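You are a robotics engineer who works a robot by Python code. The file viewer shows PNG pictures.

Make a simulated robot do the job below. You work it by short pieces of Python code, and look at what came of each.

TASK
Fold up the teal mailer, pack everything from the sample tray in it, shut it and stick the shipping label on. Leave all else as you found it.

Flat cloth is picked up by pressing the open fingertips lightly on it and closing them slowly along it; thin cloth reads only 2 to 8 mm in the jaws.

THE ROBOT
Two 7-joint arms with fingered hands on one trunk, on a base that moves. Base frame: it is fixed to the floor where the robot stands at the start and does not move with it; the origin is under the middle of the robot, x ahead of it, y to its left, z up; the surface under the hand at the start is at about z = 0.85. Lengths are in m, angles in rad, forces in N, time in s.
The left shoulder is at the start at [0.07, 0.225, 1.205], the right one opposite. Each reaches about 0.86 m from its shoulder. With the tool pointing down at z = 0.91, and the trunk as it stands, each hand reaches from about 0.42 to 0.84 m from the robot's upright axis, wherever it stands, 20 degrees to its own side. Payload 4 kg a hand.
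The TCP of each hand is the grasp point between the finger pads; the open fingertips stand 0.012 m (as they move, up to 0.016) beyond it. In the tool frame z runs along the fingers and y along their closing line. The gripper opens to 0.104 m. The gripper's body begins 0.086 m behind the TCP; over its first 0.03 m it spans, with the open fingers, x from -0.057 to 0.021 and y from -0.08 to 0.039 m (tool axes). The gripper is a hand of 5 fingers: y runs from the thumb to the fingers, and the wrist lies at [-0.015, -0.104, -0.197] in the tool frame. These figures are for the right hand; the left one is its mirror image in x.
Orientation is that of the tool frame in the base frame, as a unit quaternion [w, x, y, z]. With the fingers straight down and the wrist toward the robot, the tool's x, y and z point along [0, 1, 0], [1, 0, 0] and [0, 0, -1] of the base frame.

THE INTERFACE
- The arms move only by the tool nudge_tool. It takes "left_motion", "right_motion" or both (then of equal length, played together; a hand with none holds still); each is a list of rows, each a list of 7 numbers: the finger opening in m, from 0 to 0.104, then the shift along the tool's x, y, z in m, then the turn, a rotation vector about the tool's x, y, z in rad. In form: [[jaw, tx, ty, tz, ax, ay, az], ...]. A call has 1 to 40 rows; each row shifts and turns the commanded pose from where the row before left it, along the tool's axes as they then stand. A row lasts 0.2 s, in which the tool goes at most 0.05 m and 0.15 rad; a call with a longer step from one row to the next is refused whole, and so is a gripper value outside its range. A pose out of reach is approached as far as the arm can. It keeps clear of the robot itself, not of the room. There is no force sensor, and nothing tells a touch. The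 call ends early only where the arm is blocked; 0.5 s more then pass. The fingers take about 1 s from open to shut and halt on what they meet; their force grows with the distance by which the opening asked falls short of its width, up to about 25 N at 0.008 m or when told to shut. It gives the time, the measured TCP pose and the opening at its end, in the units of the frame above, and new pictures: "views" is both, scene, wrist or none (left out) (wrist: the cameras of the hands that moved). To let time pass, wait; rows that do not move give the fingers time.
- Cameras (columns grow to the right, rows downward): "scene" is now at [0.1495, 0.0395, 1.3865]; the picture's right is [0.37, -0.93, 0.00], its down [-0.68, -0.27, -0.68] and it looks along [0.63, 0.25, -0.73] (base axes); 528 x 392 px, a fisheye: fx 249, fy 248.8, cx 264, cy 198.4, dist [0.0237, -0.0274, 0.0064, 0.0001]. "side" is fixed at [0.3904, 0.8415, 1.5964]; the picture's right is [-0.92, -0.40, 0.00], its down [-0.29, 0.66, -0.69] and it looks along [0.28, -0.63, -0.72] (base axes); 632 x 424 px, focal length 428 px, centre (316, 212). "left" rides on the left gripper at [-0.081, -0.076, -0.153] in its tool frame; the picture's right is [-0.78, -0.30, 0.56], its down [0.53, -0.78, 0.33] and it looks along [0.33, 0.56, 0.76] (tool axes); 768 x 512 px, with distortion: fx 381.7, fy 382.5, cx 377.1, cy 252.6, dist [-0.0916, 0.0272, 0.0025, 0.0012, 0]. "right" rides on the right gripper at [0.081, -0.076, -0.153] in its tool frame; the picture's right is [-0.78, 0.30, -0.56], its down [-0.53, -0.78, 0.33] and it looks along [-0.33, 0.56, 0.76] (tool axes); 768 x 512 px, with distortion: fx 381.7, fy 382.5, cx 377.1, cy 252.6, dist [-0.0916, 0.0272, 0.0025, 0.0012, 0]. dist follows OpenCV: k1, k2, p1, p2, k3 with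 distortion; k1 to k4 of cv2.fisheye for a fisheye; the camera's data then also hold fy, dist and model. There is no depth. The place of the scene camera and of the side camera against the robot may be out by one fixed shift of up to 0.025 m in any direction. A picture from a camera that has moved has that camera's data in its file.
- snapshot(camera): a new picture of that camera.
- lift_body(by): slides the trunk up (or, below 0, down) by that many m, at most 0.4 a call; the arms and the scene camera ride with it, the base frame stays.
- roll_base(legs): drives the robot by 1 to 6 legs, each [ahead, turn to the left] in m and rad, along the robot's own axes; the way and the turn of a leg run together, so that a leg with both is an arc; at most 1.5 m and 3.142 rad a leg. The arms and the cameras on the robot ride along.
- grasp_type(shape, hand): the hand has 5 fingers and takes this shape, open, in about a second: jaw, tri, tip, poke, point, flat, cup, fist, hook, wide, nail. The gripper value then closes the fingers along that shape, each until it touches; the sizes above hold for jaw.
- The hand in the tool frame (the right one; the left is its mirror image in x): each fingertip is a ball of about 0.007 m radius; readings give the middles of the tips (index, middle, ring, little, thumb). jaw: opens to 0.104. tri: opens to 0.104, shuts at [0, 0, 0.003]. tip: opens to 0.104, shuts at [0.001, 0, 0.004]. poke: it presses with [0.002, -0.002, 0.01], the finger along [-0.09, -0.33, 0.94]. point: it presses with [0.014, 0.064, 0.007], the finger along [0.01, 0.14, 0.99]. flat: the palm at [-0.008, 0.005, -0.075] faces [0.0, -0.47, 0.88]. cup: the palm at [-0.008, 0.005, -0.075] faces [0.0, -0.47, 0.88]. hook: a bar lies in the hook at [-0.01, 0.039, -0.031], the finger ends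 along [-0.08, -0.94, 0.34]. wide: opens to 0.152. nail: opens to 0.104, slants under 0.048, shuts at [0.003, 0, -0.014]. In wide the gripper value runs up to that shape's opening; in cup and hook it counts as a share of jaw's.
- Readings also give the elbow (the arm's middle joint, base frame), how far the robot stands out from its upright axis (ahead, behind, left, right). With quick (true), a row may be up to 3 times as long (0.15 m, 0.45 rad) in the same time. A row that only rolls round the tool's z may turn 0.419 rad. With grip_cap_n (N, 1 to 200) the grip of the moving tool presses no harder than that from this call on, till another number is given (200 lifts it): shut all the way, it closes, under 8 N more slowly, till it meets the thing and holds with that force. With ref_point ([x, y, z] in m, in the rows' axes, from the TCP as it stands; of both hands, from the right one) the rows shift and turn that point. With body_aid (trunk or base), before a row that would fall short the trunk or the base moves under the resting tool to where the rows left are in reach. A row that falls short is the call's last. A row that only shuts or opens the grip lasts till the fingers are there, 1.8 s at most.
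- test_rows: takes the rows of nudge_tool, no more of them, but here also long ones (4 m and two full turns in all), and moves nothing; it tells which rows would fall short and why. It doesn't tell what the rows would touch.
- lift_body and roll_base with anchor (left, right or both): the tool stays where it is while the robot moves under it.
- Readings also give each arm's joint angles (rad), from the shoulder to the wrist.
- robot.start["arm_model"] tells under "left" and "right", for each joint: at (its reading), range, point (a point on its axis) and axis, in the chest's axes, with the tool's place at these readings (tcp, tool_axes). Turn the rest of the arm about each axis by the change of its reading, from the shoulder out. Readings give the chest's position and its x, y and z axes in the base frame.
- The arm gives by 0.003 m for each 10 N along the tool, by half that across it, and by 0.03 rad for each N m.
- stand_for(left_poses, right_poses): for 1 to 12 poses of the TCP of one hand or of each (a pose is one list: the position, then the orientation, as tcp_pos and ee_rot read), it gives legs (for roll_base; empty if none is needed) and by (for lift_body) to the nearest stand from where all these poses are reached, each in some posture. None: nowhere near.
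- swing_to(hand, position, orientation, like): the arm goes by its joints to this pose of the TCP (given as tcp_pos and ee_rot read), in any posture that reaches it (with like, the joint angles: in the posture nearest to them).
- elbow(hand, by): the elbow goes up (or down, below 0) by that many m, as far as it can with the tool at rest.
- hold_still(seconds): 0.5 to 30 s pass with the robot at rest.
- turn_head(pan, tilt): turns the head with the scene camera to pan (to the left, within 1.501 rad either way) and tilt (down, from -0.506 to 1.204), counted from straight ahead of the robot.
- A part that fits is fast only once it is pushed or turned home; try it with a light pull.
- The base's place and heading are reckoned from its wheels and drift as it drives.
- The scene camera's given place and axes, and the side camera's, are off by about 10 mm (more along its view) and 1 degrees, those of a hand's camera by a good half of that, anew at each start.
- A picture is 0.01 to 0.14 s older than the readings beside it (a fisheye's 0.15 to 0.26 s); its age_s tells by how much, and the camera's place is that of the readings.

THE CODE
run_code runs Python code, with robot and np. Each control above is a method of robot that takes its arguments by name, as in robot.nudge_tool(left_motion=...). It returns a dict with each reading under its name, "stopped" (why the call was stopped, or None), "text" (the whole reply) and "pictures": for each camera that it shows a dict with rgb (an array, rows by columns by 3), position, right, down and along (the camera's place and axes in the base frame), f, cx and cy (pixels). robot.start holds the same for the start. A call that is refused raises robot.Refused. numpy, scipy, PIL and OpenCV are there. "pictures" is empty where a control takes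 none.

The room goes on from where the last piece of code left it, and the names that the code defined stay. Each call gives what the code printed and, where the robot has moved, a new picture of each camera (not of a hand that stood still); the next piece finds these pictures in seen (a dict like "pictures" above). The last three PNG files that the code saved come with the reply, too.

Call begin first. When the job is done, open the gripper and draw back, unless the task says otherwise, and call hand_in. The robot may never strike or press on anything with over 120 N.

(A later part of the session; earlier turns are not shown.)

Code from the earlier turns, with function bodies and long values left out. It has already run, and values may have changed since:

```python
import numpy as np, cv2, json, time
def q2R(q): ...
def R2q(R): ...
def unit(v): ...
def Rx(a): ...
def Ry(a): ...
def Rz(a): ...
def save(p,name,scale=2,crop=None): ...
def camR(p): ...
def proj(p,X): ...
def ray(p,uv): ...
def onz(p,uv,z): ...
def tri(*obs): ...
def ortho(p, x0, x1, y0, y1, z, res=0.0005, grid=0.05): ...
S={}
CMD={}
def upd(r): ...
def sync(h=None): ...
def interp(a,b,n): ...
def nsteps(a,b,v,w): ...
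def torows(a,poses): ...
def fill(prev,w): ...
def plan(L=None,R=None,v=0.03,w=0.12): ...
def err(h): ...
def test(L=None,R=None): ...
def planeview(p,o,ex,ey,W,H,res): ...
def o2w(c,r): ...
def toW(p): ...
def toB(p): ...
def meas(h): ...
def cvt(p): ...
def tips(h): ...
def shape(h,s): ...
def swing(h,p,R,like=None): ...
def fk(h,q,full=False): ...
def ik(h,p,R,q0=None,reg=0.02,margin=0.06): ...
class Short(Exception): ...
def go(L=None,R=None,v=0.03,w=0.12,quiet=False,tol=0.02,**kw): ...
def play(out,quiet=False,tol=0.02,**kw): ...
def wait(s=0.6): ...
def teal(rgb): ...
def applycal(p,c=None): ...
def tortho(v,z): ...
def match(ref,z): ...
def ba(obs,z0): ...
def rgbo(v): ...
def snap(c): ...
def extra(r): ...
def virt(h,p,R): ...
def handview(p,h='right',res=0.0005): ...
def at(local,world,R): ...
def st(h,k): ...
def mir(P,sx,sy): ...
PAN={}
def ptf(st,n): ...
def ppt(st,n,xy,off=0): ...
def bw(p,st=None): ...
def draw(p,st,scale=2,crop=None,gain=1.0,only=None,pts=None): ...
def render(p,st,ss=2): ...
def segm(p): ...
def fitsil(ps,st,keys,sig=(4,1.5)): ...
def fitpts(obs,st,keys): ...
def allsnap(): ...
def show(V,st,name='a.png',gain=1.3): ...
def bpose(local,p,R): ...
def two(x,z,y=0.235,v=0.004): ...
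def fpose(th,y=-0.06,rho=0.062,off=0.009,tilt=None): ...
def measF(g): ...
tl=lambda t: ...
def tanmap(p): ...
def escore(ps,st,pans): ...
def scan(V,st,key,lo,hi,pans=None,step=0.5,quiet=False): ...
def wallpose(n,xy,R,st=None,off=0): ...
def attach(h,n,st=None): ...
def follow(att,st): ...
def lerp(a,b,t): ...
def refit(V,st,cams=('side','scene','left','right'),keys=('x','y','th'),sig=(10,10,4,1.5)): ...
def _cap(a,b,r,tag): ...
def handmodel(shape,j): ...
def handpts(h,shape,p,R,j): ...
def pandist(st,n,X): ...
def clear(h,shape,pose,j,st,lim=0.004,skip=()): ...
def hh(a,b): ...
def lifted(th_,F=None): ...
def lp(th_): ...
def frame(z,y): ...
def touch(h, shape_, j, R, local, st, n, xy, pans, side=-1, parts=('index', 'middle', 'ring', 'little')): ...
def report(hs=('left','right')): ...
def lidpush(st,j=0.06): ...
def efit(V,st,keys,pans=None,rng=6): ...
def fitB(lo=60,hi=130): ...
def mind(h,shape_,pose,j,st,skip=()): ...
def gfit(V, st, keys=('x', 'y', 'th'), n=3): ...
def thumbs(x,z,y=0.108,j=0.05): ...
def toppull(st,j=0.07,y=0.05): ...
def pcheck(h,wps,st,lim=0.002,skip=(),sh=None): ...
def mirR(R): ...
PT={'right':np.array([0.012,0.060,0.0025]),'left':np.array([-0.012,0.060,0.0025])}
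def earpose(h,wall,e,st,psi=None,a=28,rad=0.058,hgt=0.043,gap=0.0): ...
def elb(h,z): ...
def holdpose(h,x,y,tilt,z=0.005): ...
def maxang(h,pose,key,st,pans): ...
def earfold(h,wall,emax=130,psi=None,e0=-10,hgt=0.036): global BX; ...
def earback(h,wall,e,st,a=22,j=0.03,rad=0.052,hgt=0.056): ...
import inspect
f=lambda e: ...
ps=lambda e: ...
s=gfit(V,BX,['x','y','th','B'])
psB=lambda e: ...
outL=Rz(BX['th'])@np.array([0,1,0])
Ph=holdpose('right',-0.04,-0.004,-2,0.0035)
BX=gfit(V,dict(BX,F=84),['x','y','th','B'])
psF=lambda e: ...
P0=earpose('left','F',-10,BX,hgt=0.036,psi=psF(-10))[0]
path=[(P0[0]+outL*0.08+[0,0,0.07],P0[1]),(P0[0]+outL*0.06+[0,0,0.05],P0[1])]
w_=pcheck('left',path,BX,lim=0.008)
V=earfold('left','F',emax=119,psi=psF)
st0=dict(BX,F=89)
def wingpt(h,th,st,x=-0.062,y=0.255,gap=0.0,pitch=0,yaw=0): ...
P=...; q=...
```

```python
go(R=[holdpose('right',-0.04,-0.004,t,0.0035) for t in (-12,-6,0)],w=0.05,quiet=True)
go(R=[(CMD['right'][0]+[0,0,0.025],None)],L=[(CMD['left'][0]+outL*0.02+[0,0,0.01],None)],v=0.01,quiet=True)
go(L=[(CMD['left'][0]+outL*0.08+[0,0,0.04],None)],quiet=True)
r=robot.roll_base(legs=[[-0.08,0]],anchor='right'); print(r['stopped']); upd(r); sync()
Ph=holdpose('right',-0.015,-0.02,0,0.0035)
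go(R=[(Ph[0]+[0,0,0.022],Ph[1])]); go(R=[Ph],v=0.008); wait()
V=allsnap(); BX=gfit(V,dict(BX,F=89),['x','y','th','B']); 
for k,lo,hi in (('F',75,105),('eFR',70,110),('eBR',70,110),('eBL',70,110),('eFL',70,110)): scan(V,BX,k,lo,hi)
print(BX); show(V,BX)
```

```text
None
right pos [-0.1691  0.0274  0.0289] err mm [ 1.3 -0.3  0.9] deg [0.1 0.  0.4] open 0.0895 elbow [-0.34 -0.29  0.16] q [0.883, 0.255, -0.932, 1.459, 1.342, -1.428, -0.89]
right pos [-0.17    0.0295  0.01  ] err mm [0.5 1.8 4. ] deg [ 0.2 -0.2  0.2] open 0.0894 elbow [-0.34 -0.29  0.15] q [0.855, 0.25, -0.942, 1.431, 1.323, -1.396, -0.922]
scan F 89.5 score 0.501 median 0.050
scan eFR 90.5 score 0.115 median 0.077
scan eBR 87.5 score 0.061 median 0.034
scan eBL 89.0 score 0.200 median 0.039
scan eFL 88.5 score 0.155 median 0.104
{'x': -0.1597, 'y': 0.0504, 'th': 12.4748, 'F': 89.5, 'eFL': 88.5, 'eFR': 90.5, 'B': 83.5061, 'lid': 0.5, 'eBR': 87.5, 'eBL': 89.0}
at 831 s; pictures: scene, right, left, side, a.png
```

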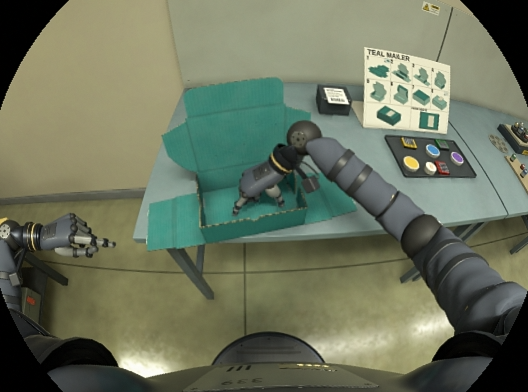

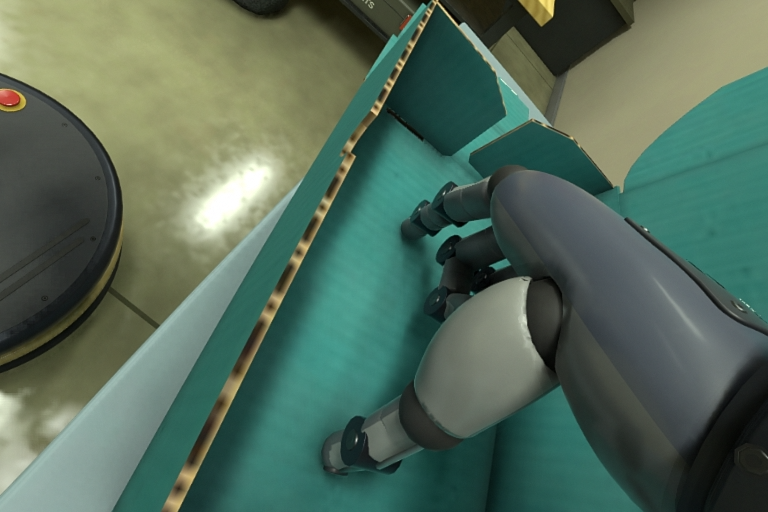

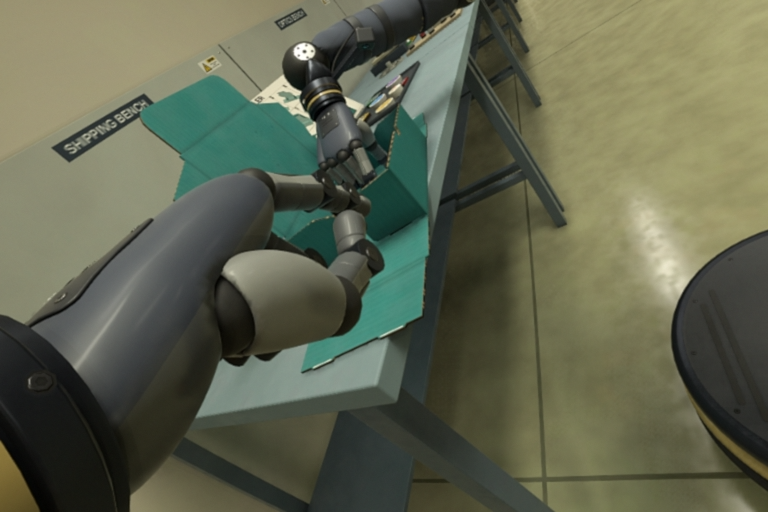

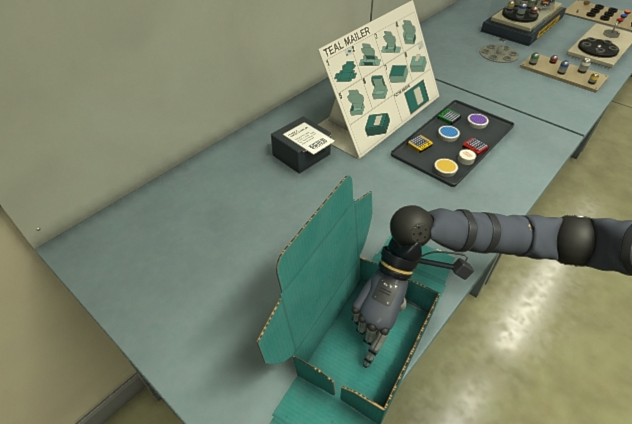

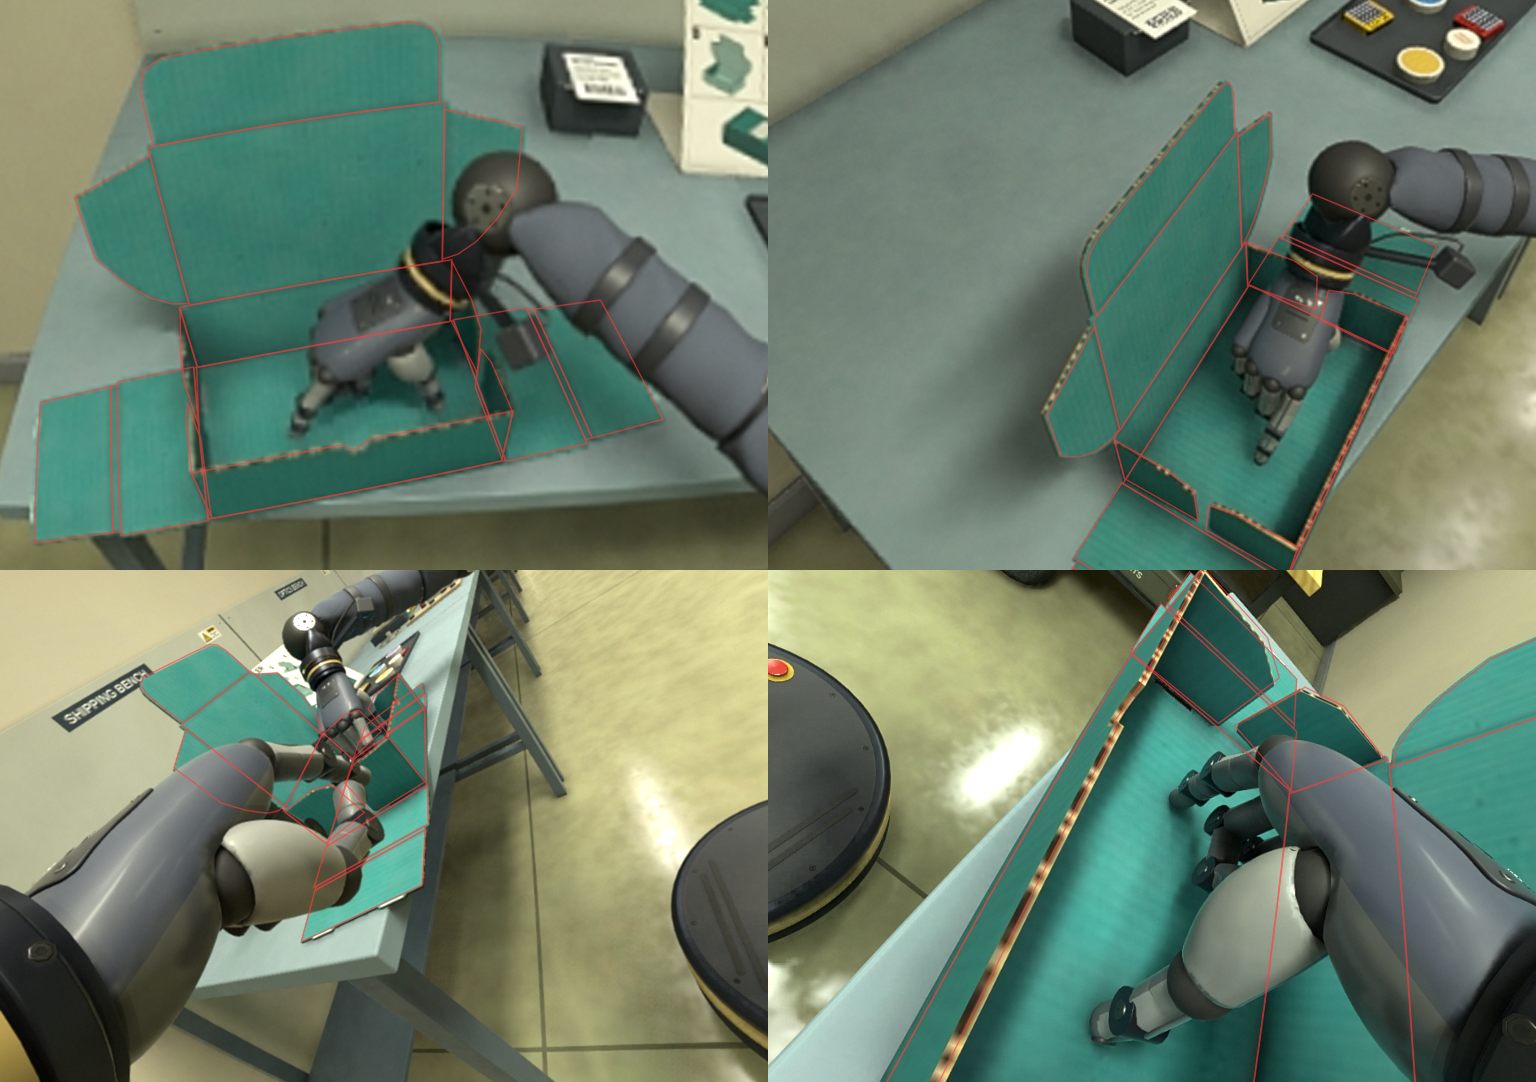

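```python
W0,_=wingpt('left',0,BX,gap=0.008,yaw=15,x=-0.061)
fw=Rz(BX['th'])@np.array([1,0,0])
path=[(W0[0]-fw*0.05+outL*0.04+[0,0,0.12],W0[1]),(W0[0]-fw*0.04+outL*0.02,W0[1])]
w_=pcheck('left',path+[W0],BX,lim=0.005); print(w_); assert not w_
q=np.array(S['left_joint angles'])
for P in path+[W0]:
    r=ik('left',P[0],P[1],q); q=r[0]; print(P[0],np.round(q,2),r[1])
go(L=path); wait()
V=allsnap(); show(V,BX); print(tips('left')[0])
```

```text
{}
[-0.3862  0.289   0.0935] [-1.05  0.32  0.51  2.17  2.57 -0.71 -0.48] 1.8658033185377216e-05
[-0.3721  0.2716 -0.0265] [-0.8   0.24  0.33  1.78  2.5  -0.86 -0.67] 1.1136794261949149e-05
[-0.3287  0.2607 -0.0265] [-0.7   0.27  0.27  1.78  2.47 -0.76 -0.63] 2.503670189122323e-06
left pos [-0.3745  0.2681 -0.0249] err mm [-2.3 -3.5  1.6] deg [-0.1 -0.  -0.3] open 0.0001 elbow [-0.8   0.27  0.1 ] q [-0.754, 0.093, 0.454, 1.792, 2.293, -0.969, -0.52]
[-0.3185  0.2978 -0.0109]
at 839 s; pictures: scene, left, side, a.png
```

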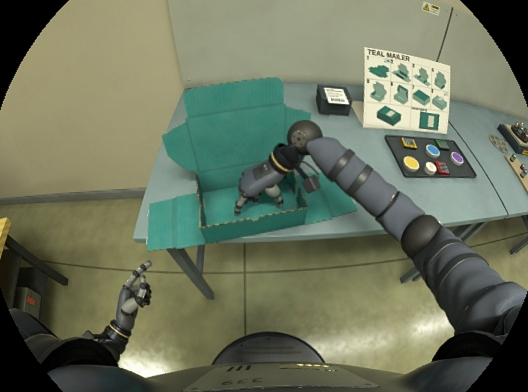

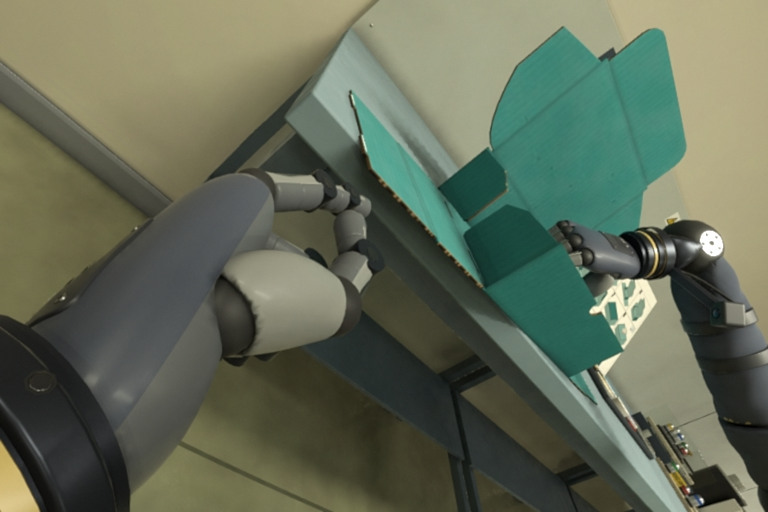

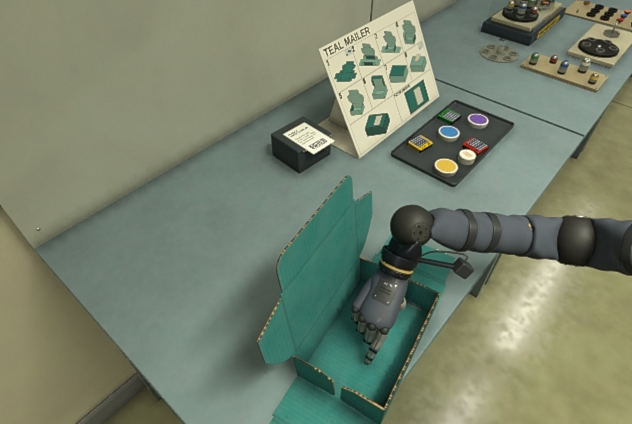

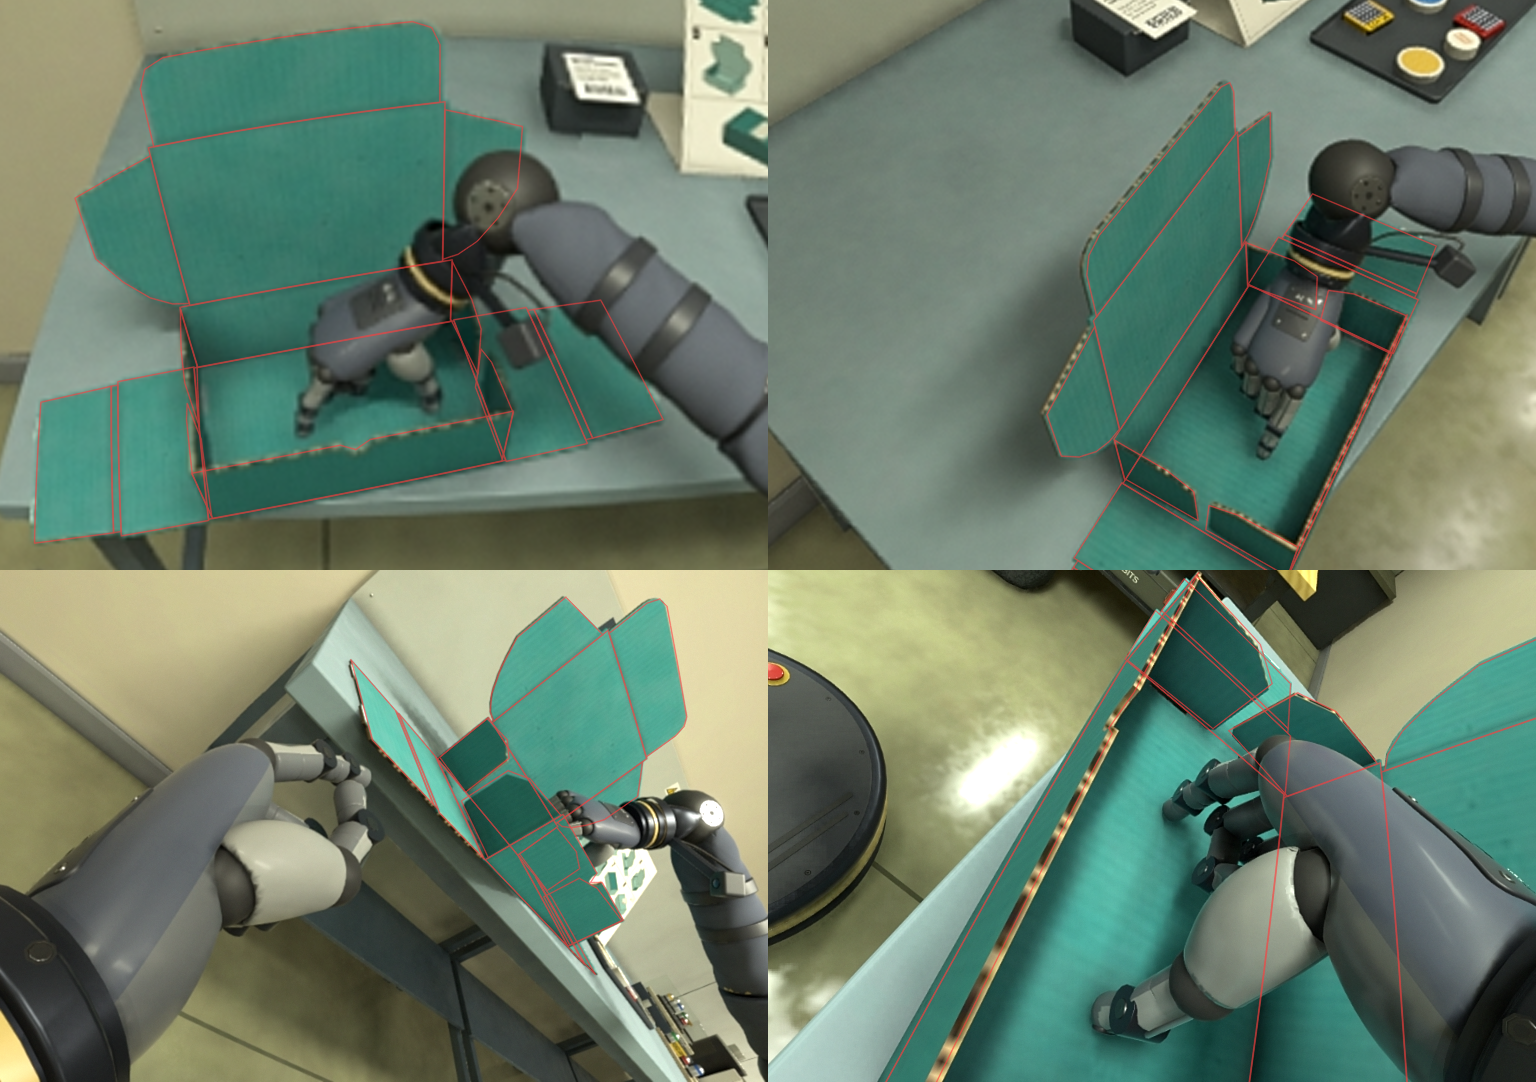

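```python
W0,_=wingpt('left',0,BX,gap=0.011,yaw=15,x=-0.059)
go(L=[(CMD['left'][0]+[0,0,-0.003],None),W0],v=0.012,quiet=True); wait(0.3); print(tips('left')[0])
wp=lambda th:wingpt('left',th,BX,yaw=np.interp(th,[0,20,60],[15,15,0]),x=np.interp(th,[0,15,60],[-0.059,-0.059,-0.04]))[0]
go(L=[wp(t) for t in (0,5,10,15,20,25)],v=0.008); wait()
V=allsnap(); s=gfit(V,dict(BX,oL=25),['x','y','th','oL']); print(s); show(V,s)
```

```text
Traceback (most recent call last):
  File "code99", line 2, in <module>
    go(L=[(CMD['left'][0]+[0,0,-0.003],None),W0],v=0.012,quiet=True); wait(0.3); print(tips('left')[0])
                                                                      ~~~~^^^^^
Refused: 0.3 is not a number from 0.5 to 30
at 842 s; pictures: scene, left, side
```

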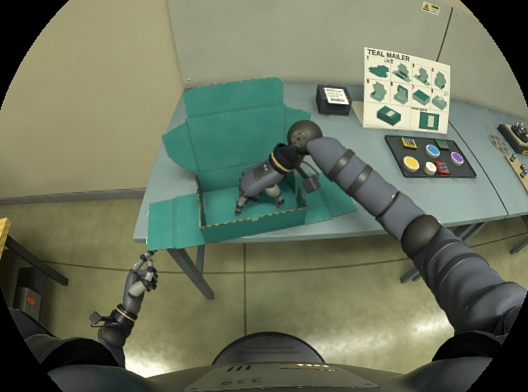

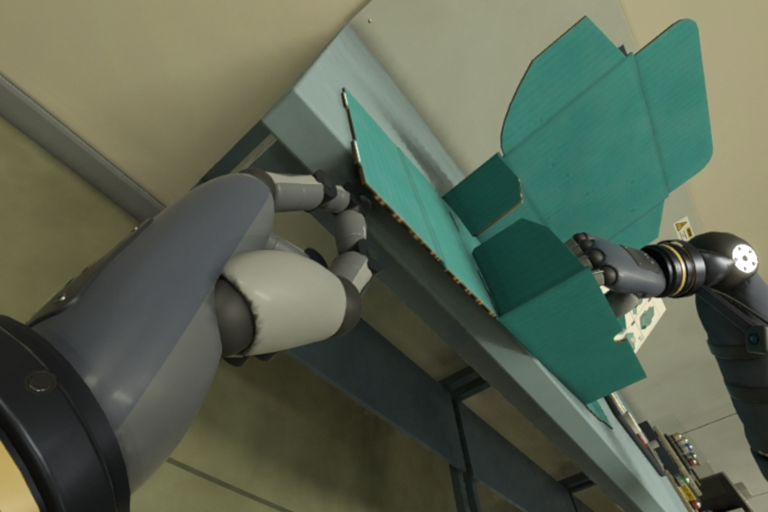

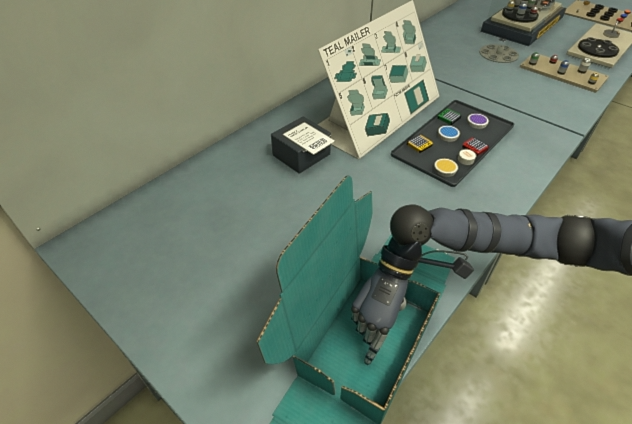

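```python
print(tips('left')[0])
wp=lambda th:wingpt('left',th,BX,yaw=np.interp(th,[0,20,60],[15,15,0]),x=np.interp(th,[0,15,60],[-0.059,-0.059,-0.04]))[0]
go(L=[wp(t) for t in (0,5,10,15,20,25)],v=0.008); wait()
V=allsnap(); s=gfit(V,dict(BX,oL=25),['x','y','th','oL']); print(s); show(V,s)
```

```text
[-0.2709  0.2888 -0.0143]
left pos [-0.3231  0.2546  0.0392] err mm [-1.5 -1.2  1.1] deg [-0.3  0.2 -0. ] open 0.0001 elbow [-0.79  0.31  0.11] q [-0.745, 0.236, 0.375, 2.011, 2.243, -0.724, -0.316]
{'x': -0.1597, 'y': 0.0504, 'th': 12.3991, 'F': 89.5, 'eFL': 88.5, 'eFR': 90.5, 'B': 83.5061, 'lid': 0.5, 'eBR': 87.5, 'eBL': 89.0, 'oL': 20.6769}
at 848 s; pictures: scene, left, side, a.png
```

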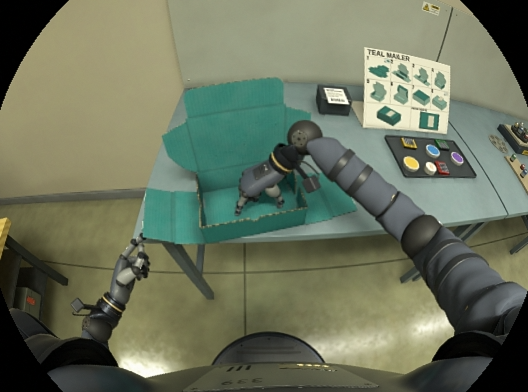

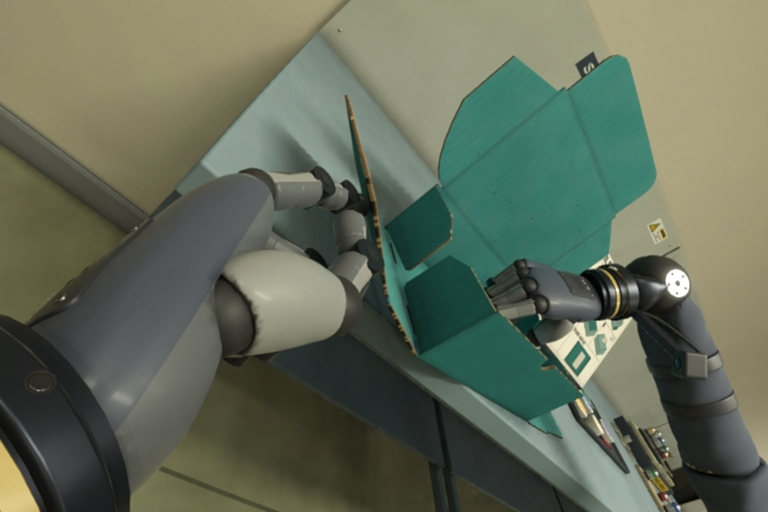

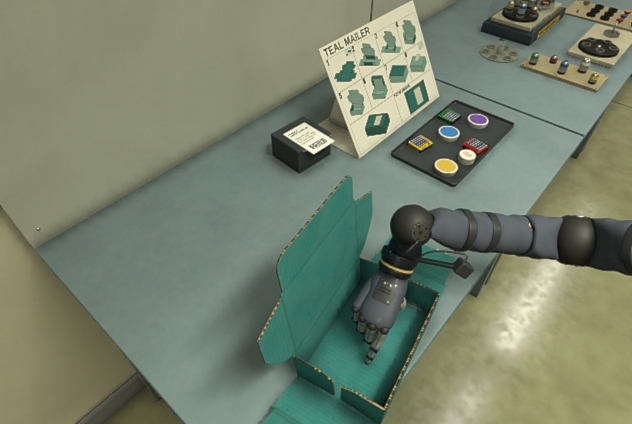

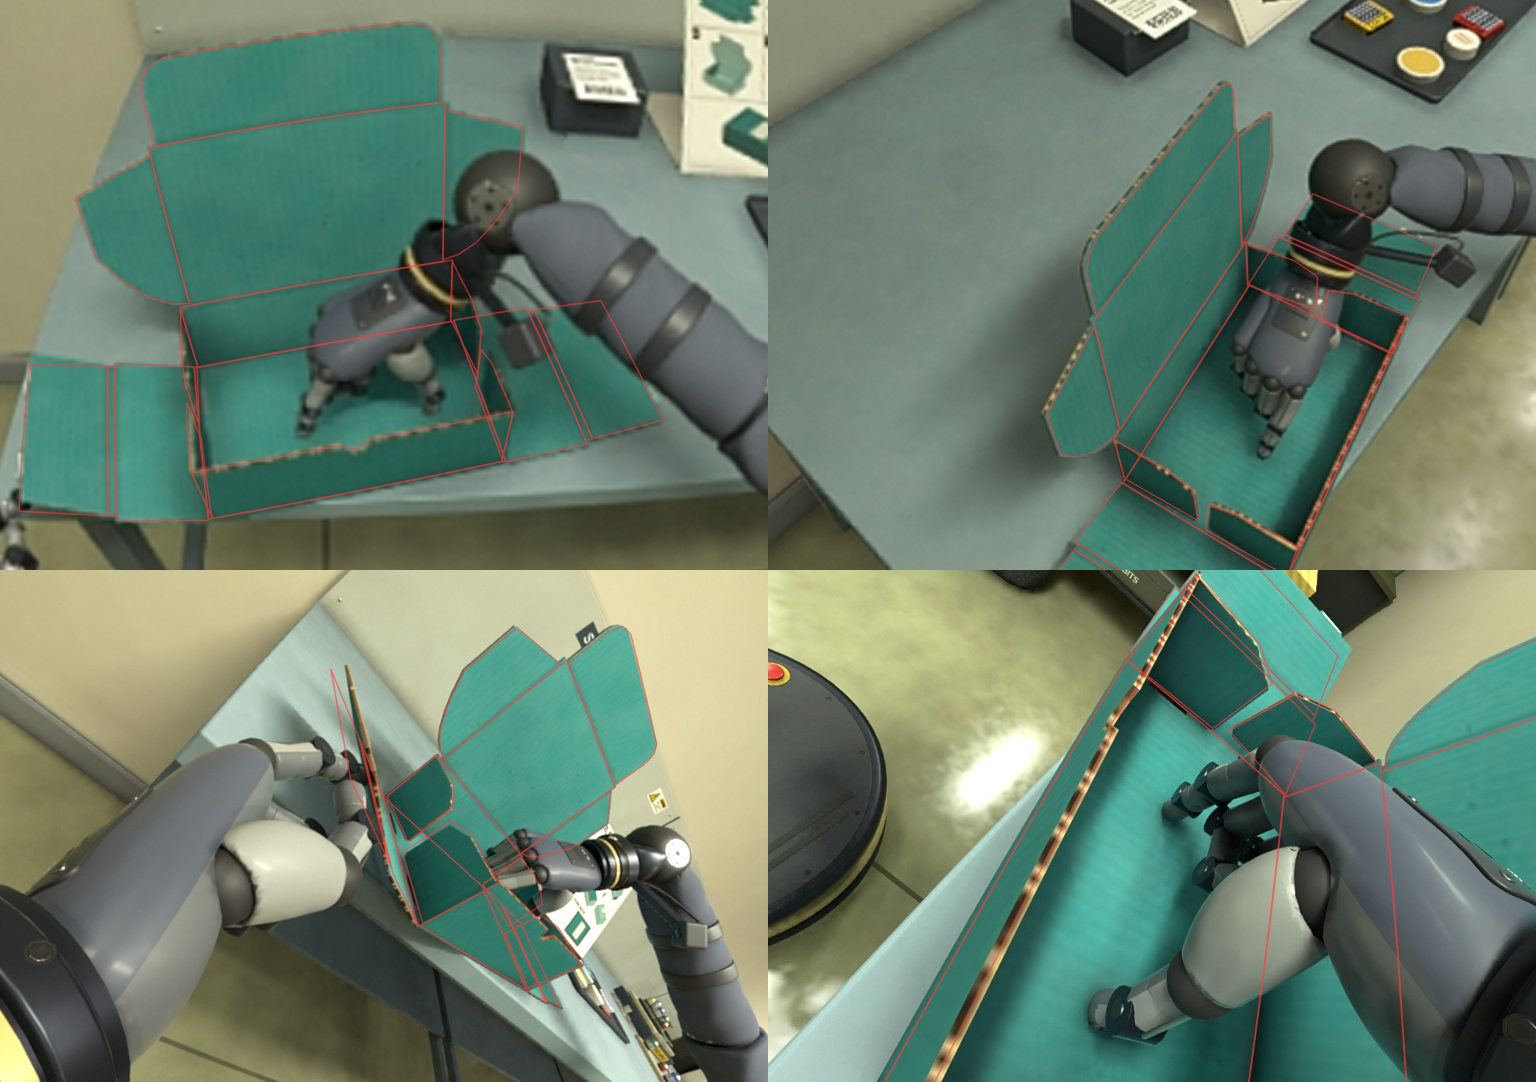

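```python
go(L=[wp(t) for t in (32,40,50,60,70,80,90)],v=0.012); wait()
V=allsnap(); s=gfit(V,dict(BX,oL=84,sL=6,iL=6),['x','y','th','oL']); scan(V,s,'oL',60,100,pans=['oL']); scan(V,s,'iL',-10,40,pans=['iL']); print(s); show(V,s)
```

```text
left pos [-0.2873  0.1603  0.1232] err mm [-0.8 -0.5  0.4] deg [0.2 0.2 0.1] open 0.0001 elbow [-0.73  0.41  0.12] q [-0.616, 0.579, 0.103, 2.262, 2.023, -0.412, 0.08]
scan oL 83.5 score 0.070 median 0.052
scan iL 5.5 score 0.188 median 0.082
{'x': -0.1598, 'y': 0.0509, 'th': 12.2992, 'F': 89.5, 'eFL': 88.5, 'eFR': 90.5, 'B': 83.5061, 'lid': 0.5, 'eBR': 87.5, 'eBL': 89.0, 'oL': 83.5, 'sL': 6, 'iL': 5.5}
at 854 s; pictures: scene, left, side, a.png
```

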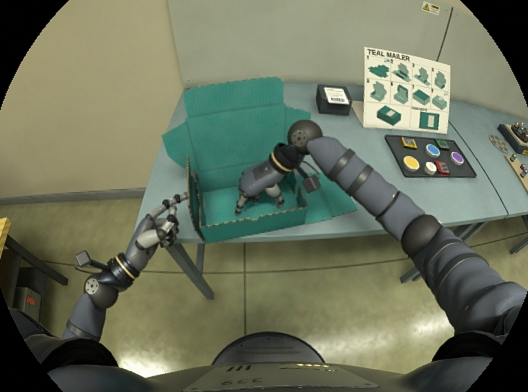

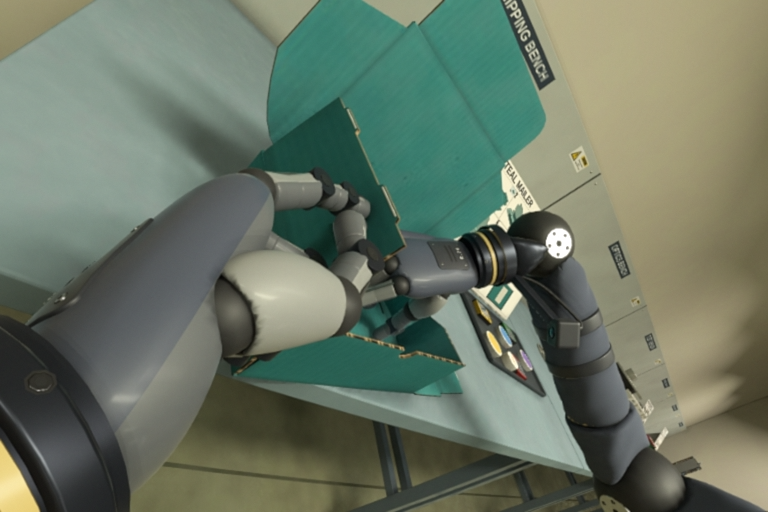

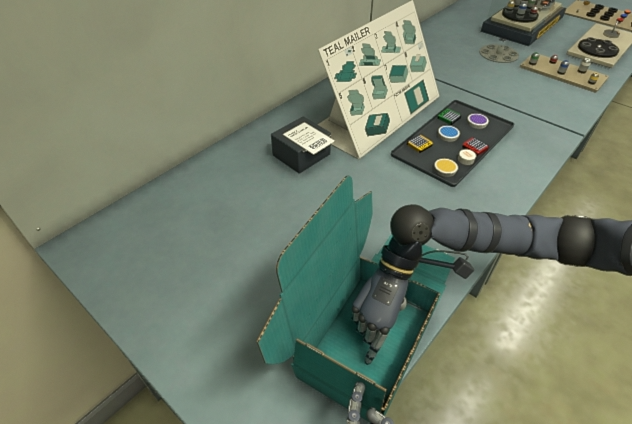

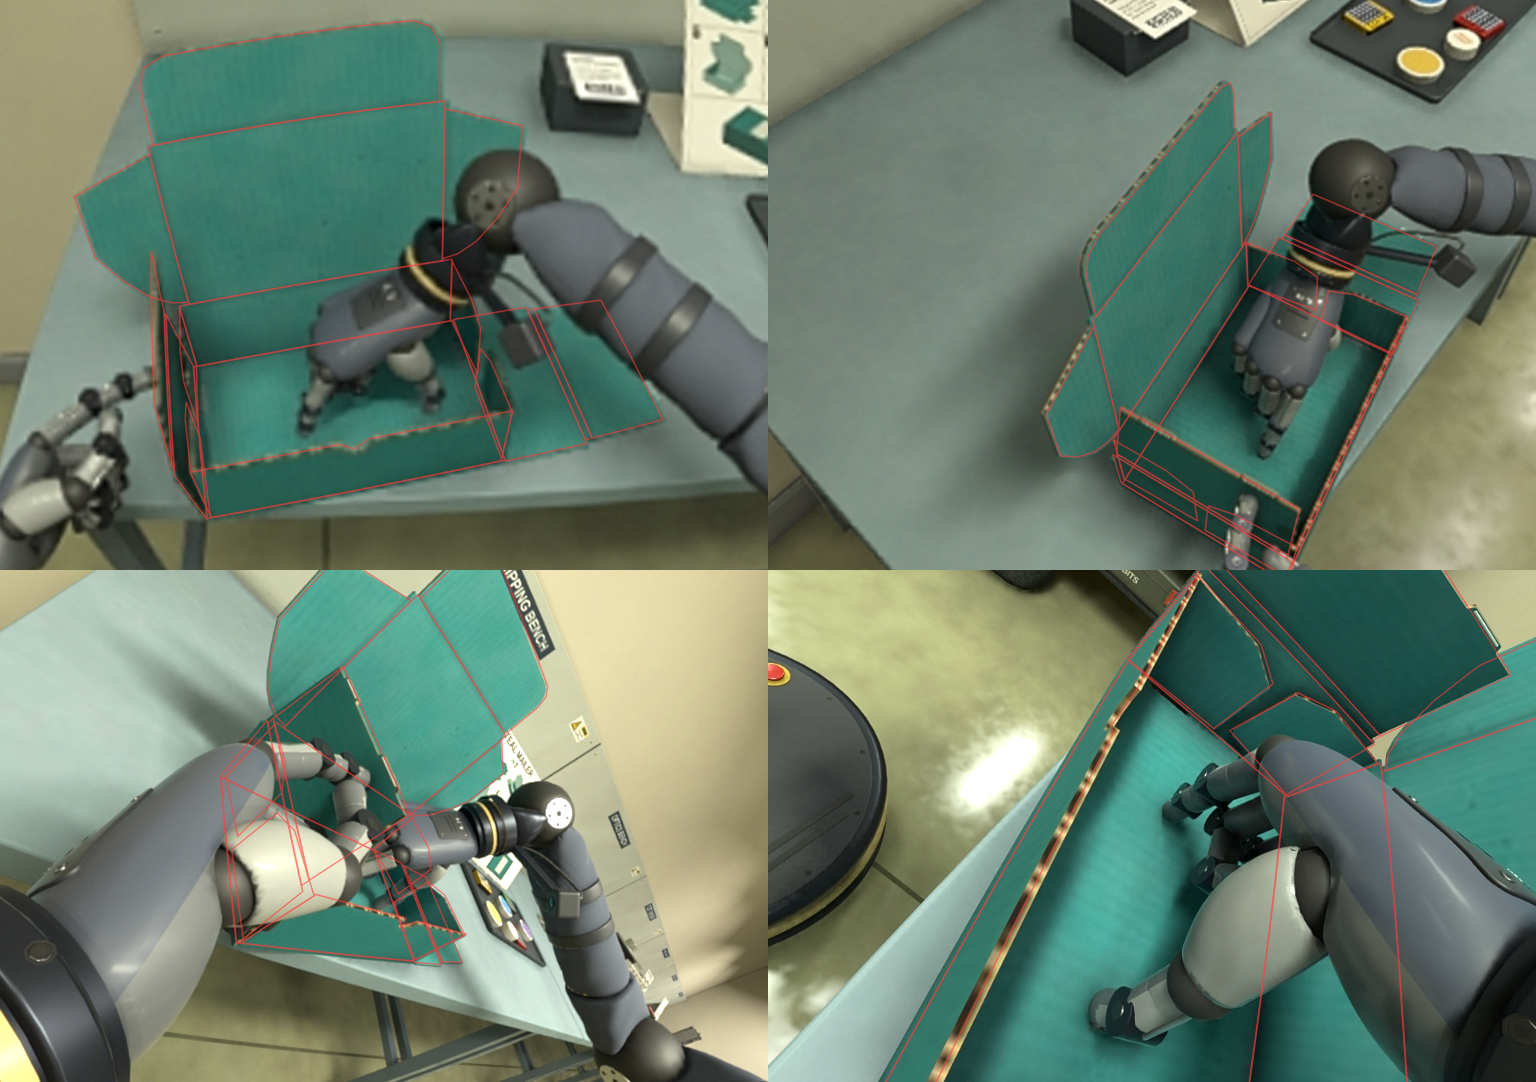

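```python
BX=s
def rollst(h,ph,st,o=90,fs=0.55):
    K='L' if h=='left' else 'R'
    s_=min(ph*fs,90); return dict(st,**{'o'+K:o,'s'+K:s_,'i'+K:ph-s_})
def rollpt(h,ph,st,x=-0.035,y=0.252,gap=0.0,pitch=None,yaw=0):
    K='L' if h=='left' else 'R'; s=1 if h=='left' else -1
    s2=rollst(h,ph,st)
    if pitch is None: pitch=np.interp(ph,[10,100],[0,48])
    R=Rz(-yaw)@Rx(-pitch)@frame([0,1,0],[1,0,0])
    if h=='left': R=mirR(R)
    R=Rz(st['th'])@R
    return (at(PT[h],ppt(s2,'i'+K,(x,s*y),-0.0095-gap),R),R),s2
q=np.array(S['left_joint angles'])
for ph in (10,30,60,80,100):
    P,s2=rollpt('left',ph,BX)
    r=ik('left',P[0],P[1],q); q=r[0]
    print(ph,P[0],np.round(r[0],2),round(r[1],4),clear('left','point',P,0.096,s2,0.008),hh(('point',)+P+(0.096,),('tip',)+tuple(meas('right')[:2])+(0.087,)),clear('right','tip',meas('right')[:2],0.09,s2,0.015,skip=('base',)))
go(L=[rollpt('left',ph,BX)[0] for ph in (10,20,30,40,50,60)],v=0.008); wait()
V=allsnap(); s=gfit(V,rollst('left',60,BX),['x','y','th','B']); scan(V,s,'oL',75,100,pans=['oL']); scan(V,s,'iL',0,60,pans=['iL']); print(s); show(V,s)
```

```text
10 [-0.2795  0.1537  0.1207] [-0.58  0.58  0.06  2.24  2.01 -0.4   0.08] 0.0 ['indextip-iL 1'] indextip/palm 100 ['index-table 12', 'indextip-table 2', 'thumbtip-table 1']
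30 [-0.276   0.138   0.1184] [-0.53  0.5   0.09  2.34  1.36 -0.53  0.6 ] 0.0 ['indextip-iL 1'] indextip/palm 82 ['index-table 12', 'indextip-table 2', 'thumbtip-table 1']
60 [-0.2717  0.1184  0.105 ] [-0.41  0.38  0.05  2.45  0.85 -0.87  0.85] 0.0003 ['index-iL 7', 'indextip-iL 1'] indextip/palm 56 ['index-table 12', 'indextip-table 2', 'thumbtip-table 1']
80 [-0.27    0.1103  0.091 ] [-0.31  0.38 -0.03  2.45  0.67 -1.03  0.89] 0.0077 ['ring-sL 7', 'index-iL 6', 'indextip-iL 1', 'ring-iL 7'] indextip/index 43 ['index-table 12', 'indextip-table 2', 'thumbtip-table 1']
100 [-0.2694  0.1076  0.0749] [-0.21  0.36 -0.13  2.45  0.49 -1.22  0.91] 0.0124 ['ring-F 4', 'ring-eFL 5', 'ring-oL 1', 'ringtip-oL 7', 'middle-sL 5', 'ring-sL 0', 'index-iL 5', 'indextip-iL 1', 'middle-iL 4', 'ring-iL 1'] indextip/index 35 ['index-table 12', 'indextip-table 2', 'thumbtip-table 1']
left pos [-0.2728  0.1174  0.1057] err mm [-1.  -0.9  0.7] deg [-0.1  0.   0.1] open 0.0001 elbow [-0.55  0.54  0.26] q [0.248, 1.307, -0.988, 2.457, 2.777, 0.49, -0.527]
scan oL 96.0 score 0.067 median 0.062
scan iL 9.0 score 0.123 median 0.058
{'x': -0.1574, 'y': 0.0518, 'th': 11.9248, 'F': 89.5, 'eFL': 88.5, 'eFR': 90.5, 'B': 84.2213, 'lid': 0.5, 'eBR': 87.5, 'eBL': 89.0, 'oL': 96.0, 'sL': 33.0, 'iL': 9.0}
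at 859 s; pictures: scene, left, side, a.png
```

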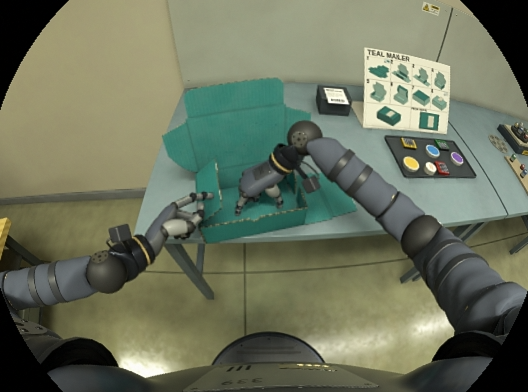

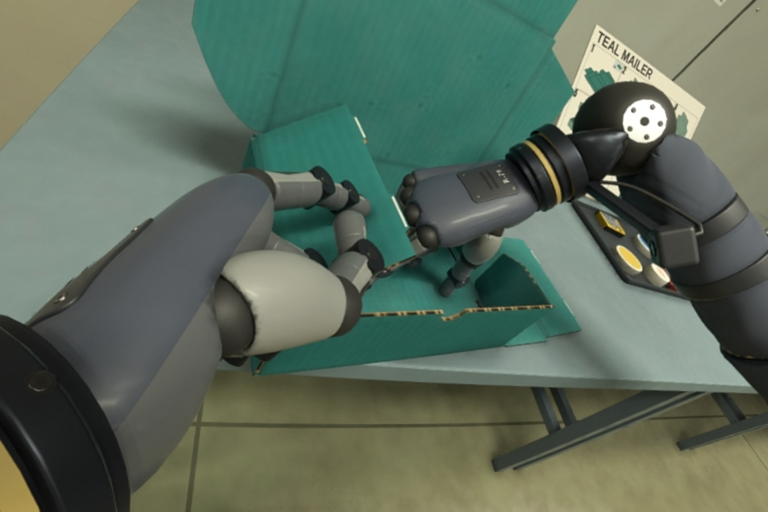

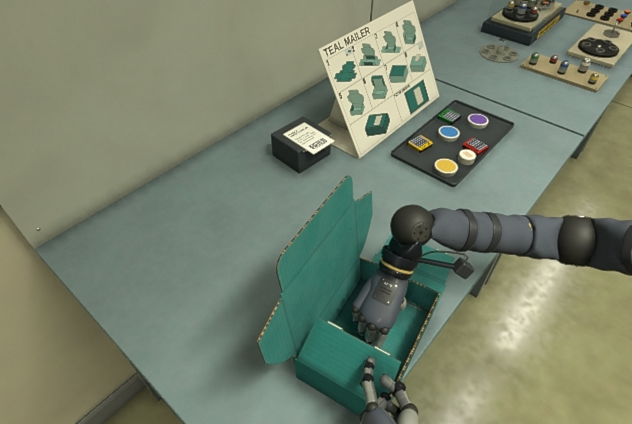

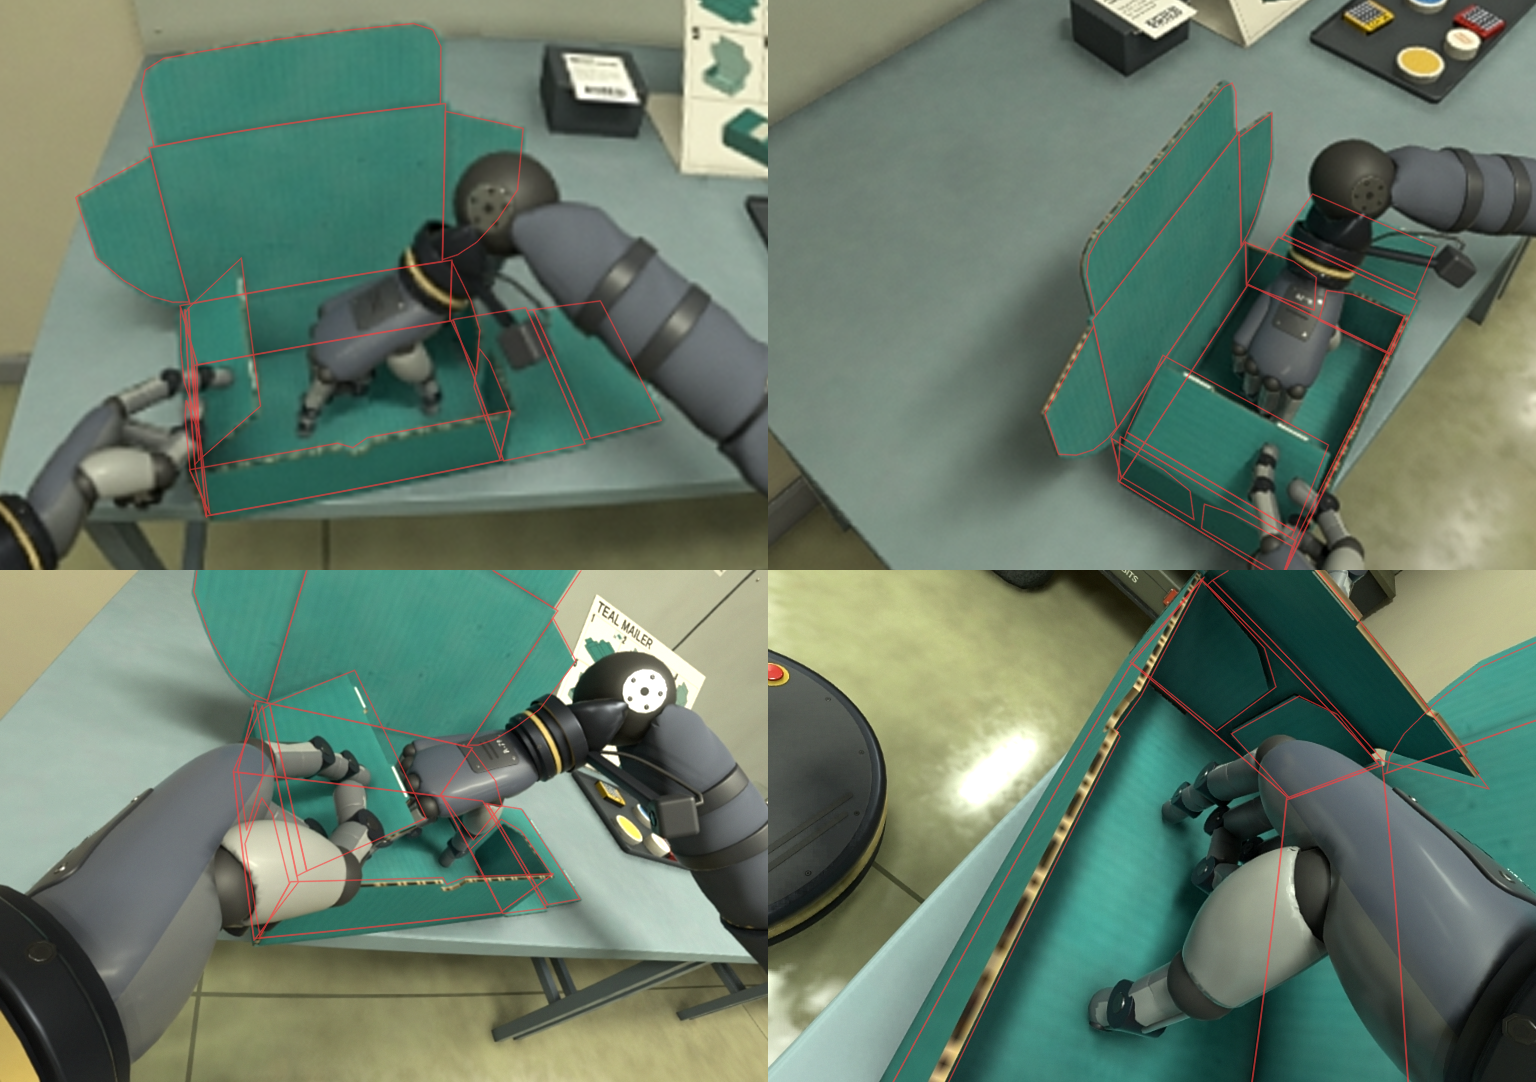

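```python
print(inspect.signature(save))
from PIL import Image
def crop(p,box,sc,gain=1.5):
    im=Image.fromarray(np.clip(p['rgb']*gain,0,255).astype(np.uint8)).crop(box); return im.resize((int(im.width*sc),int(im.height*sc)),Image.BICUBIC)
def tile(ims,name):
    w=sum(i.width for i in ims); h=max(i.height for i in ims); o=Image.new('RGB',(w,h)); x=0
    for i in ims: o.paste(i,(x,0)); x+=i.width
    o.save(name)
print(type(V), V.keys() if isinstance(V,dict) else len(V))
tile([crop(V['scene'],(170,150,250,250),7),crop(V['right'],(350,0,768,280),2.5,2.5)],'c.png')
```

```text
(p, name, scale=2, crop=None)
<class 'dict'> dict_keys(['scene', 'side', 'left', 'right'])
at 859 s; pictures: c.png
```

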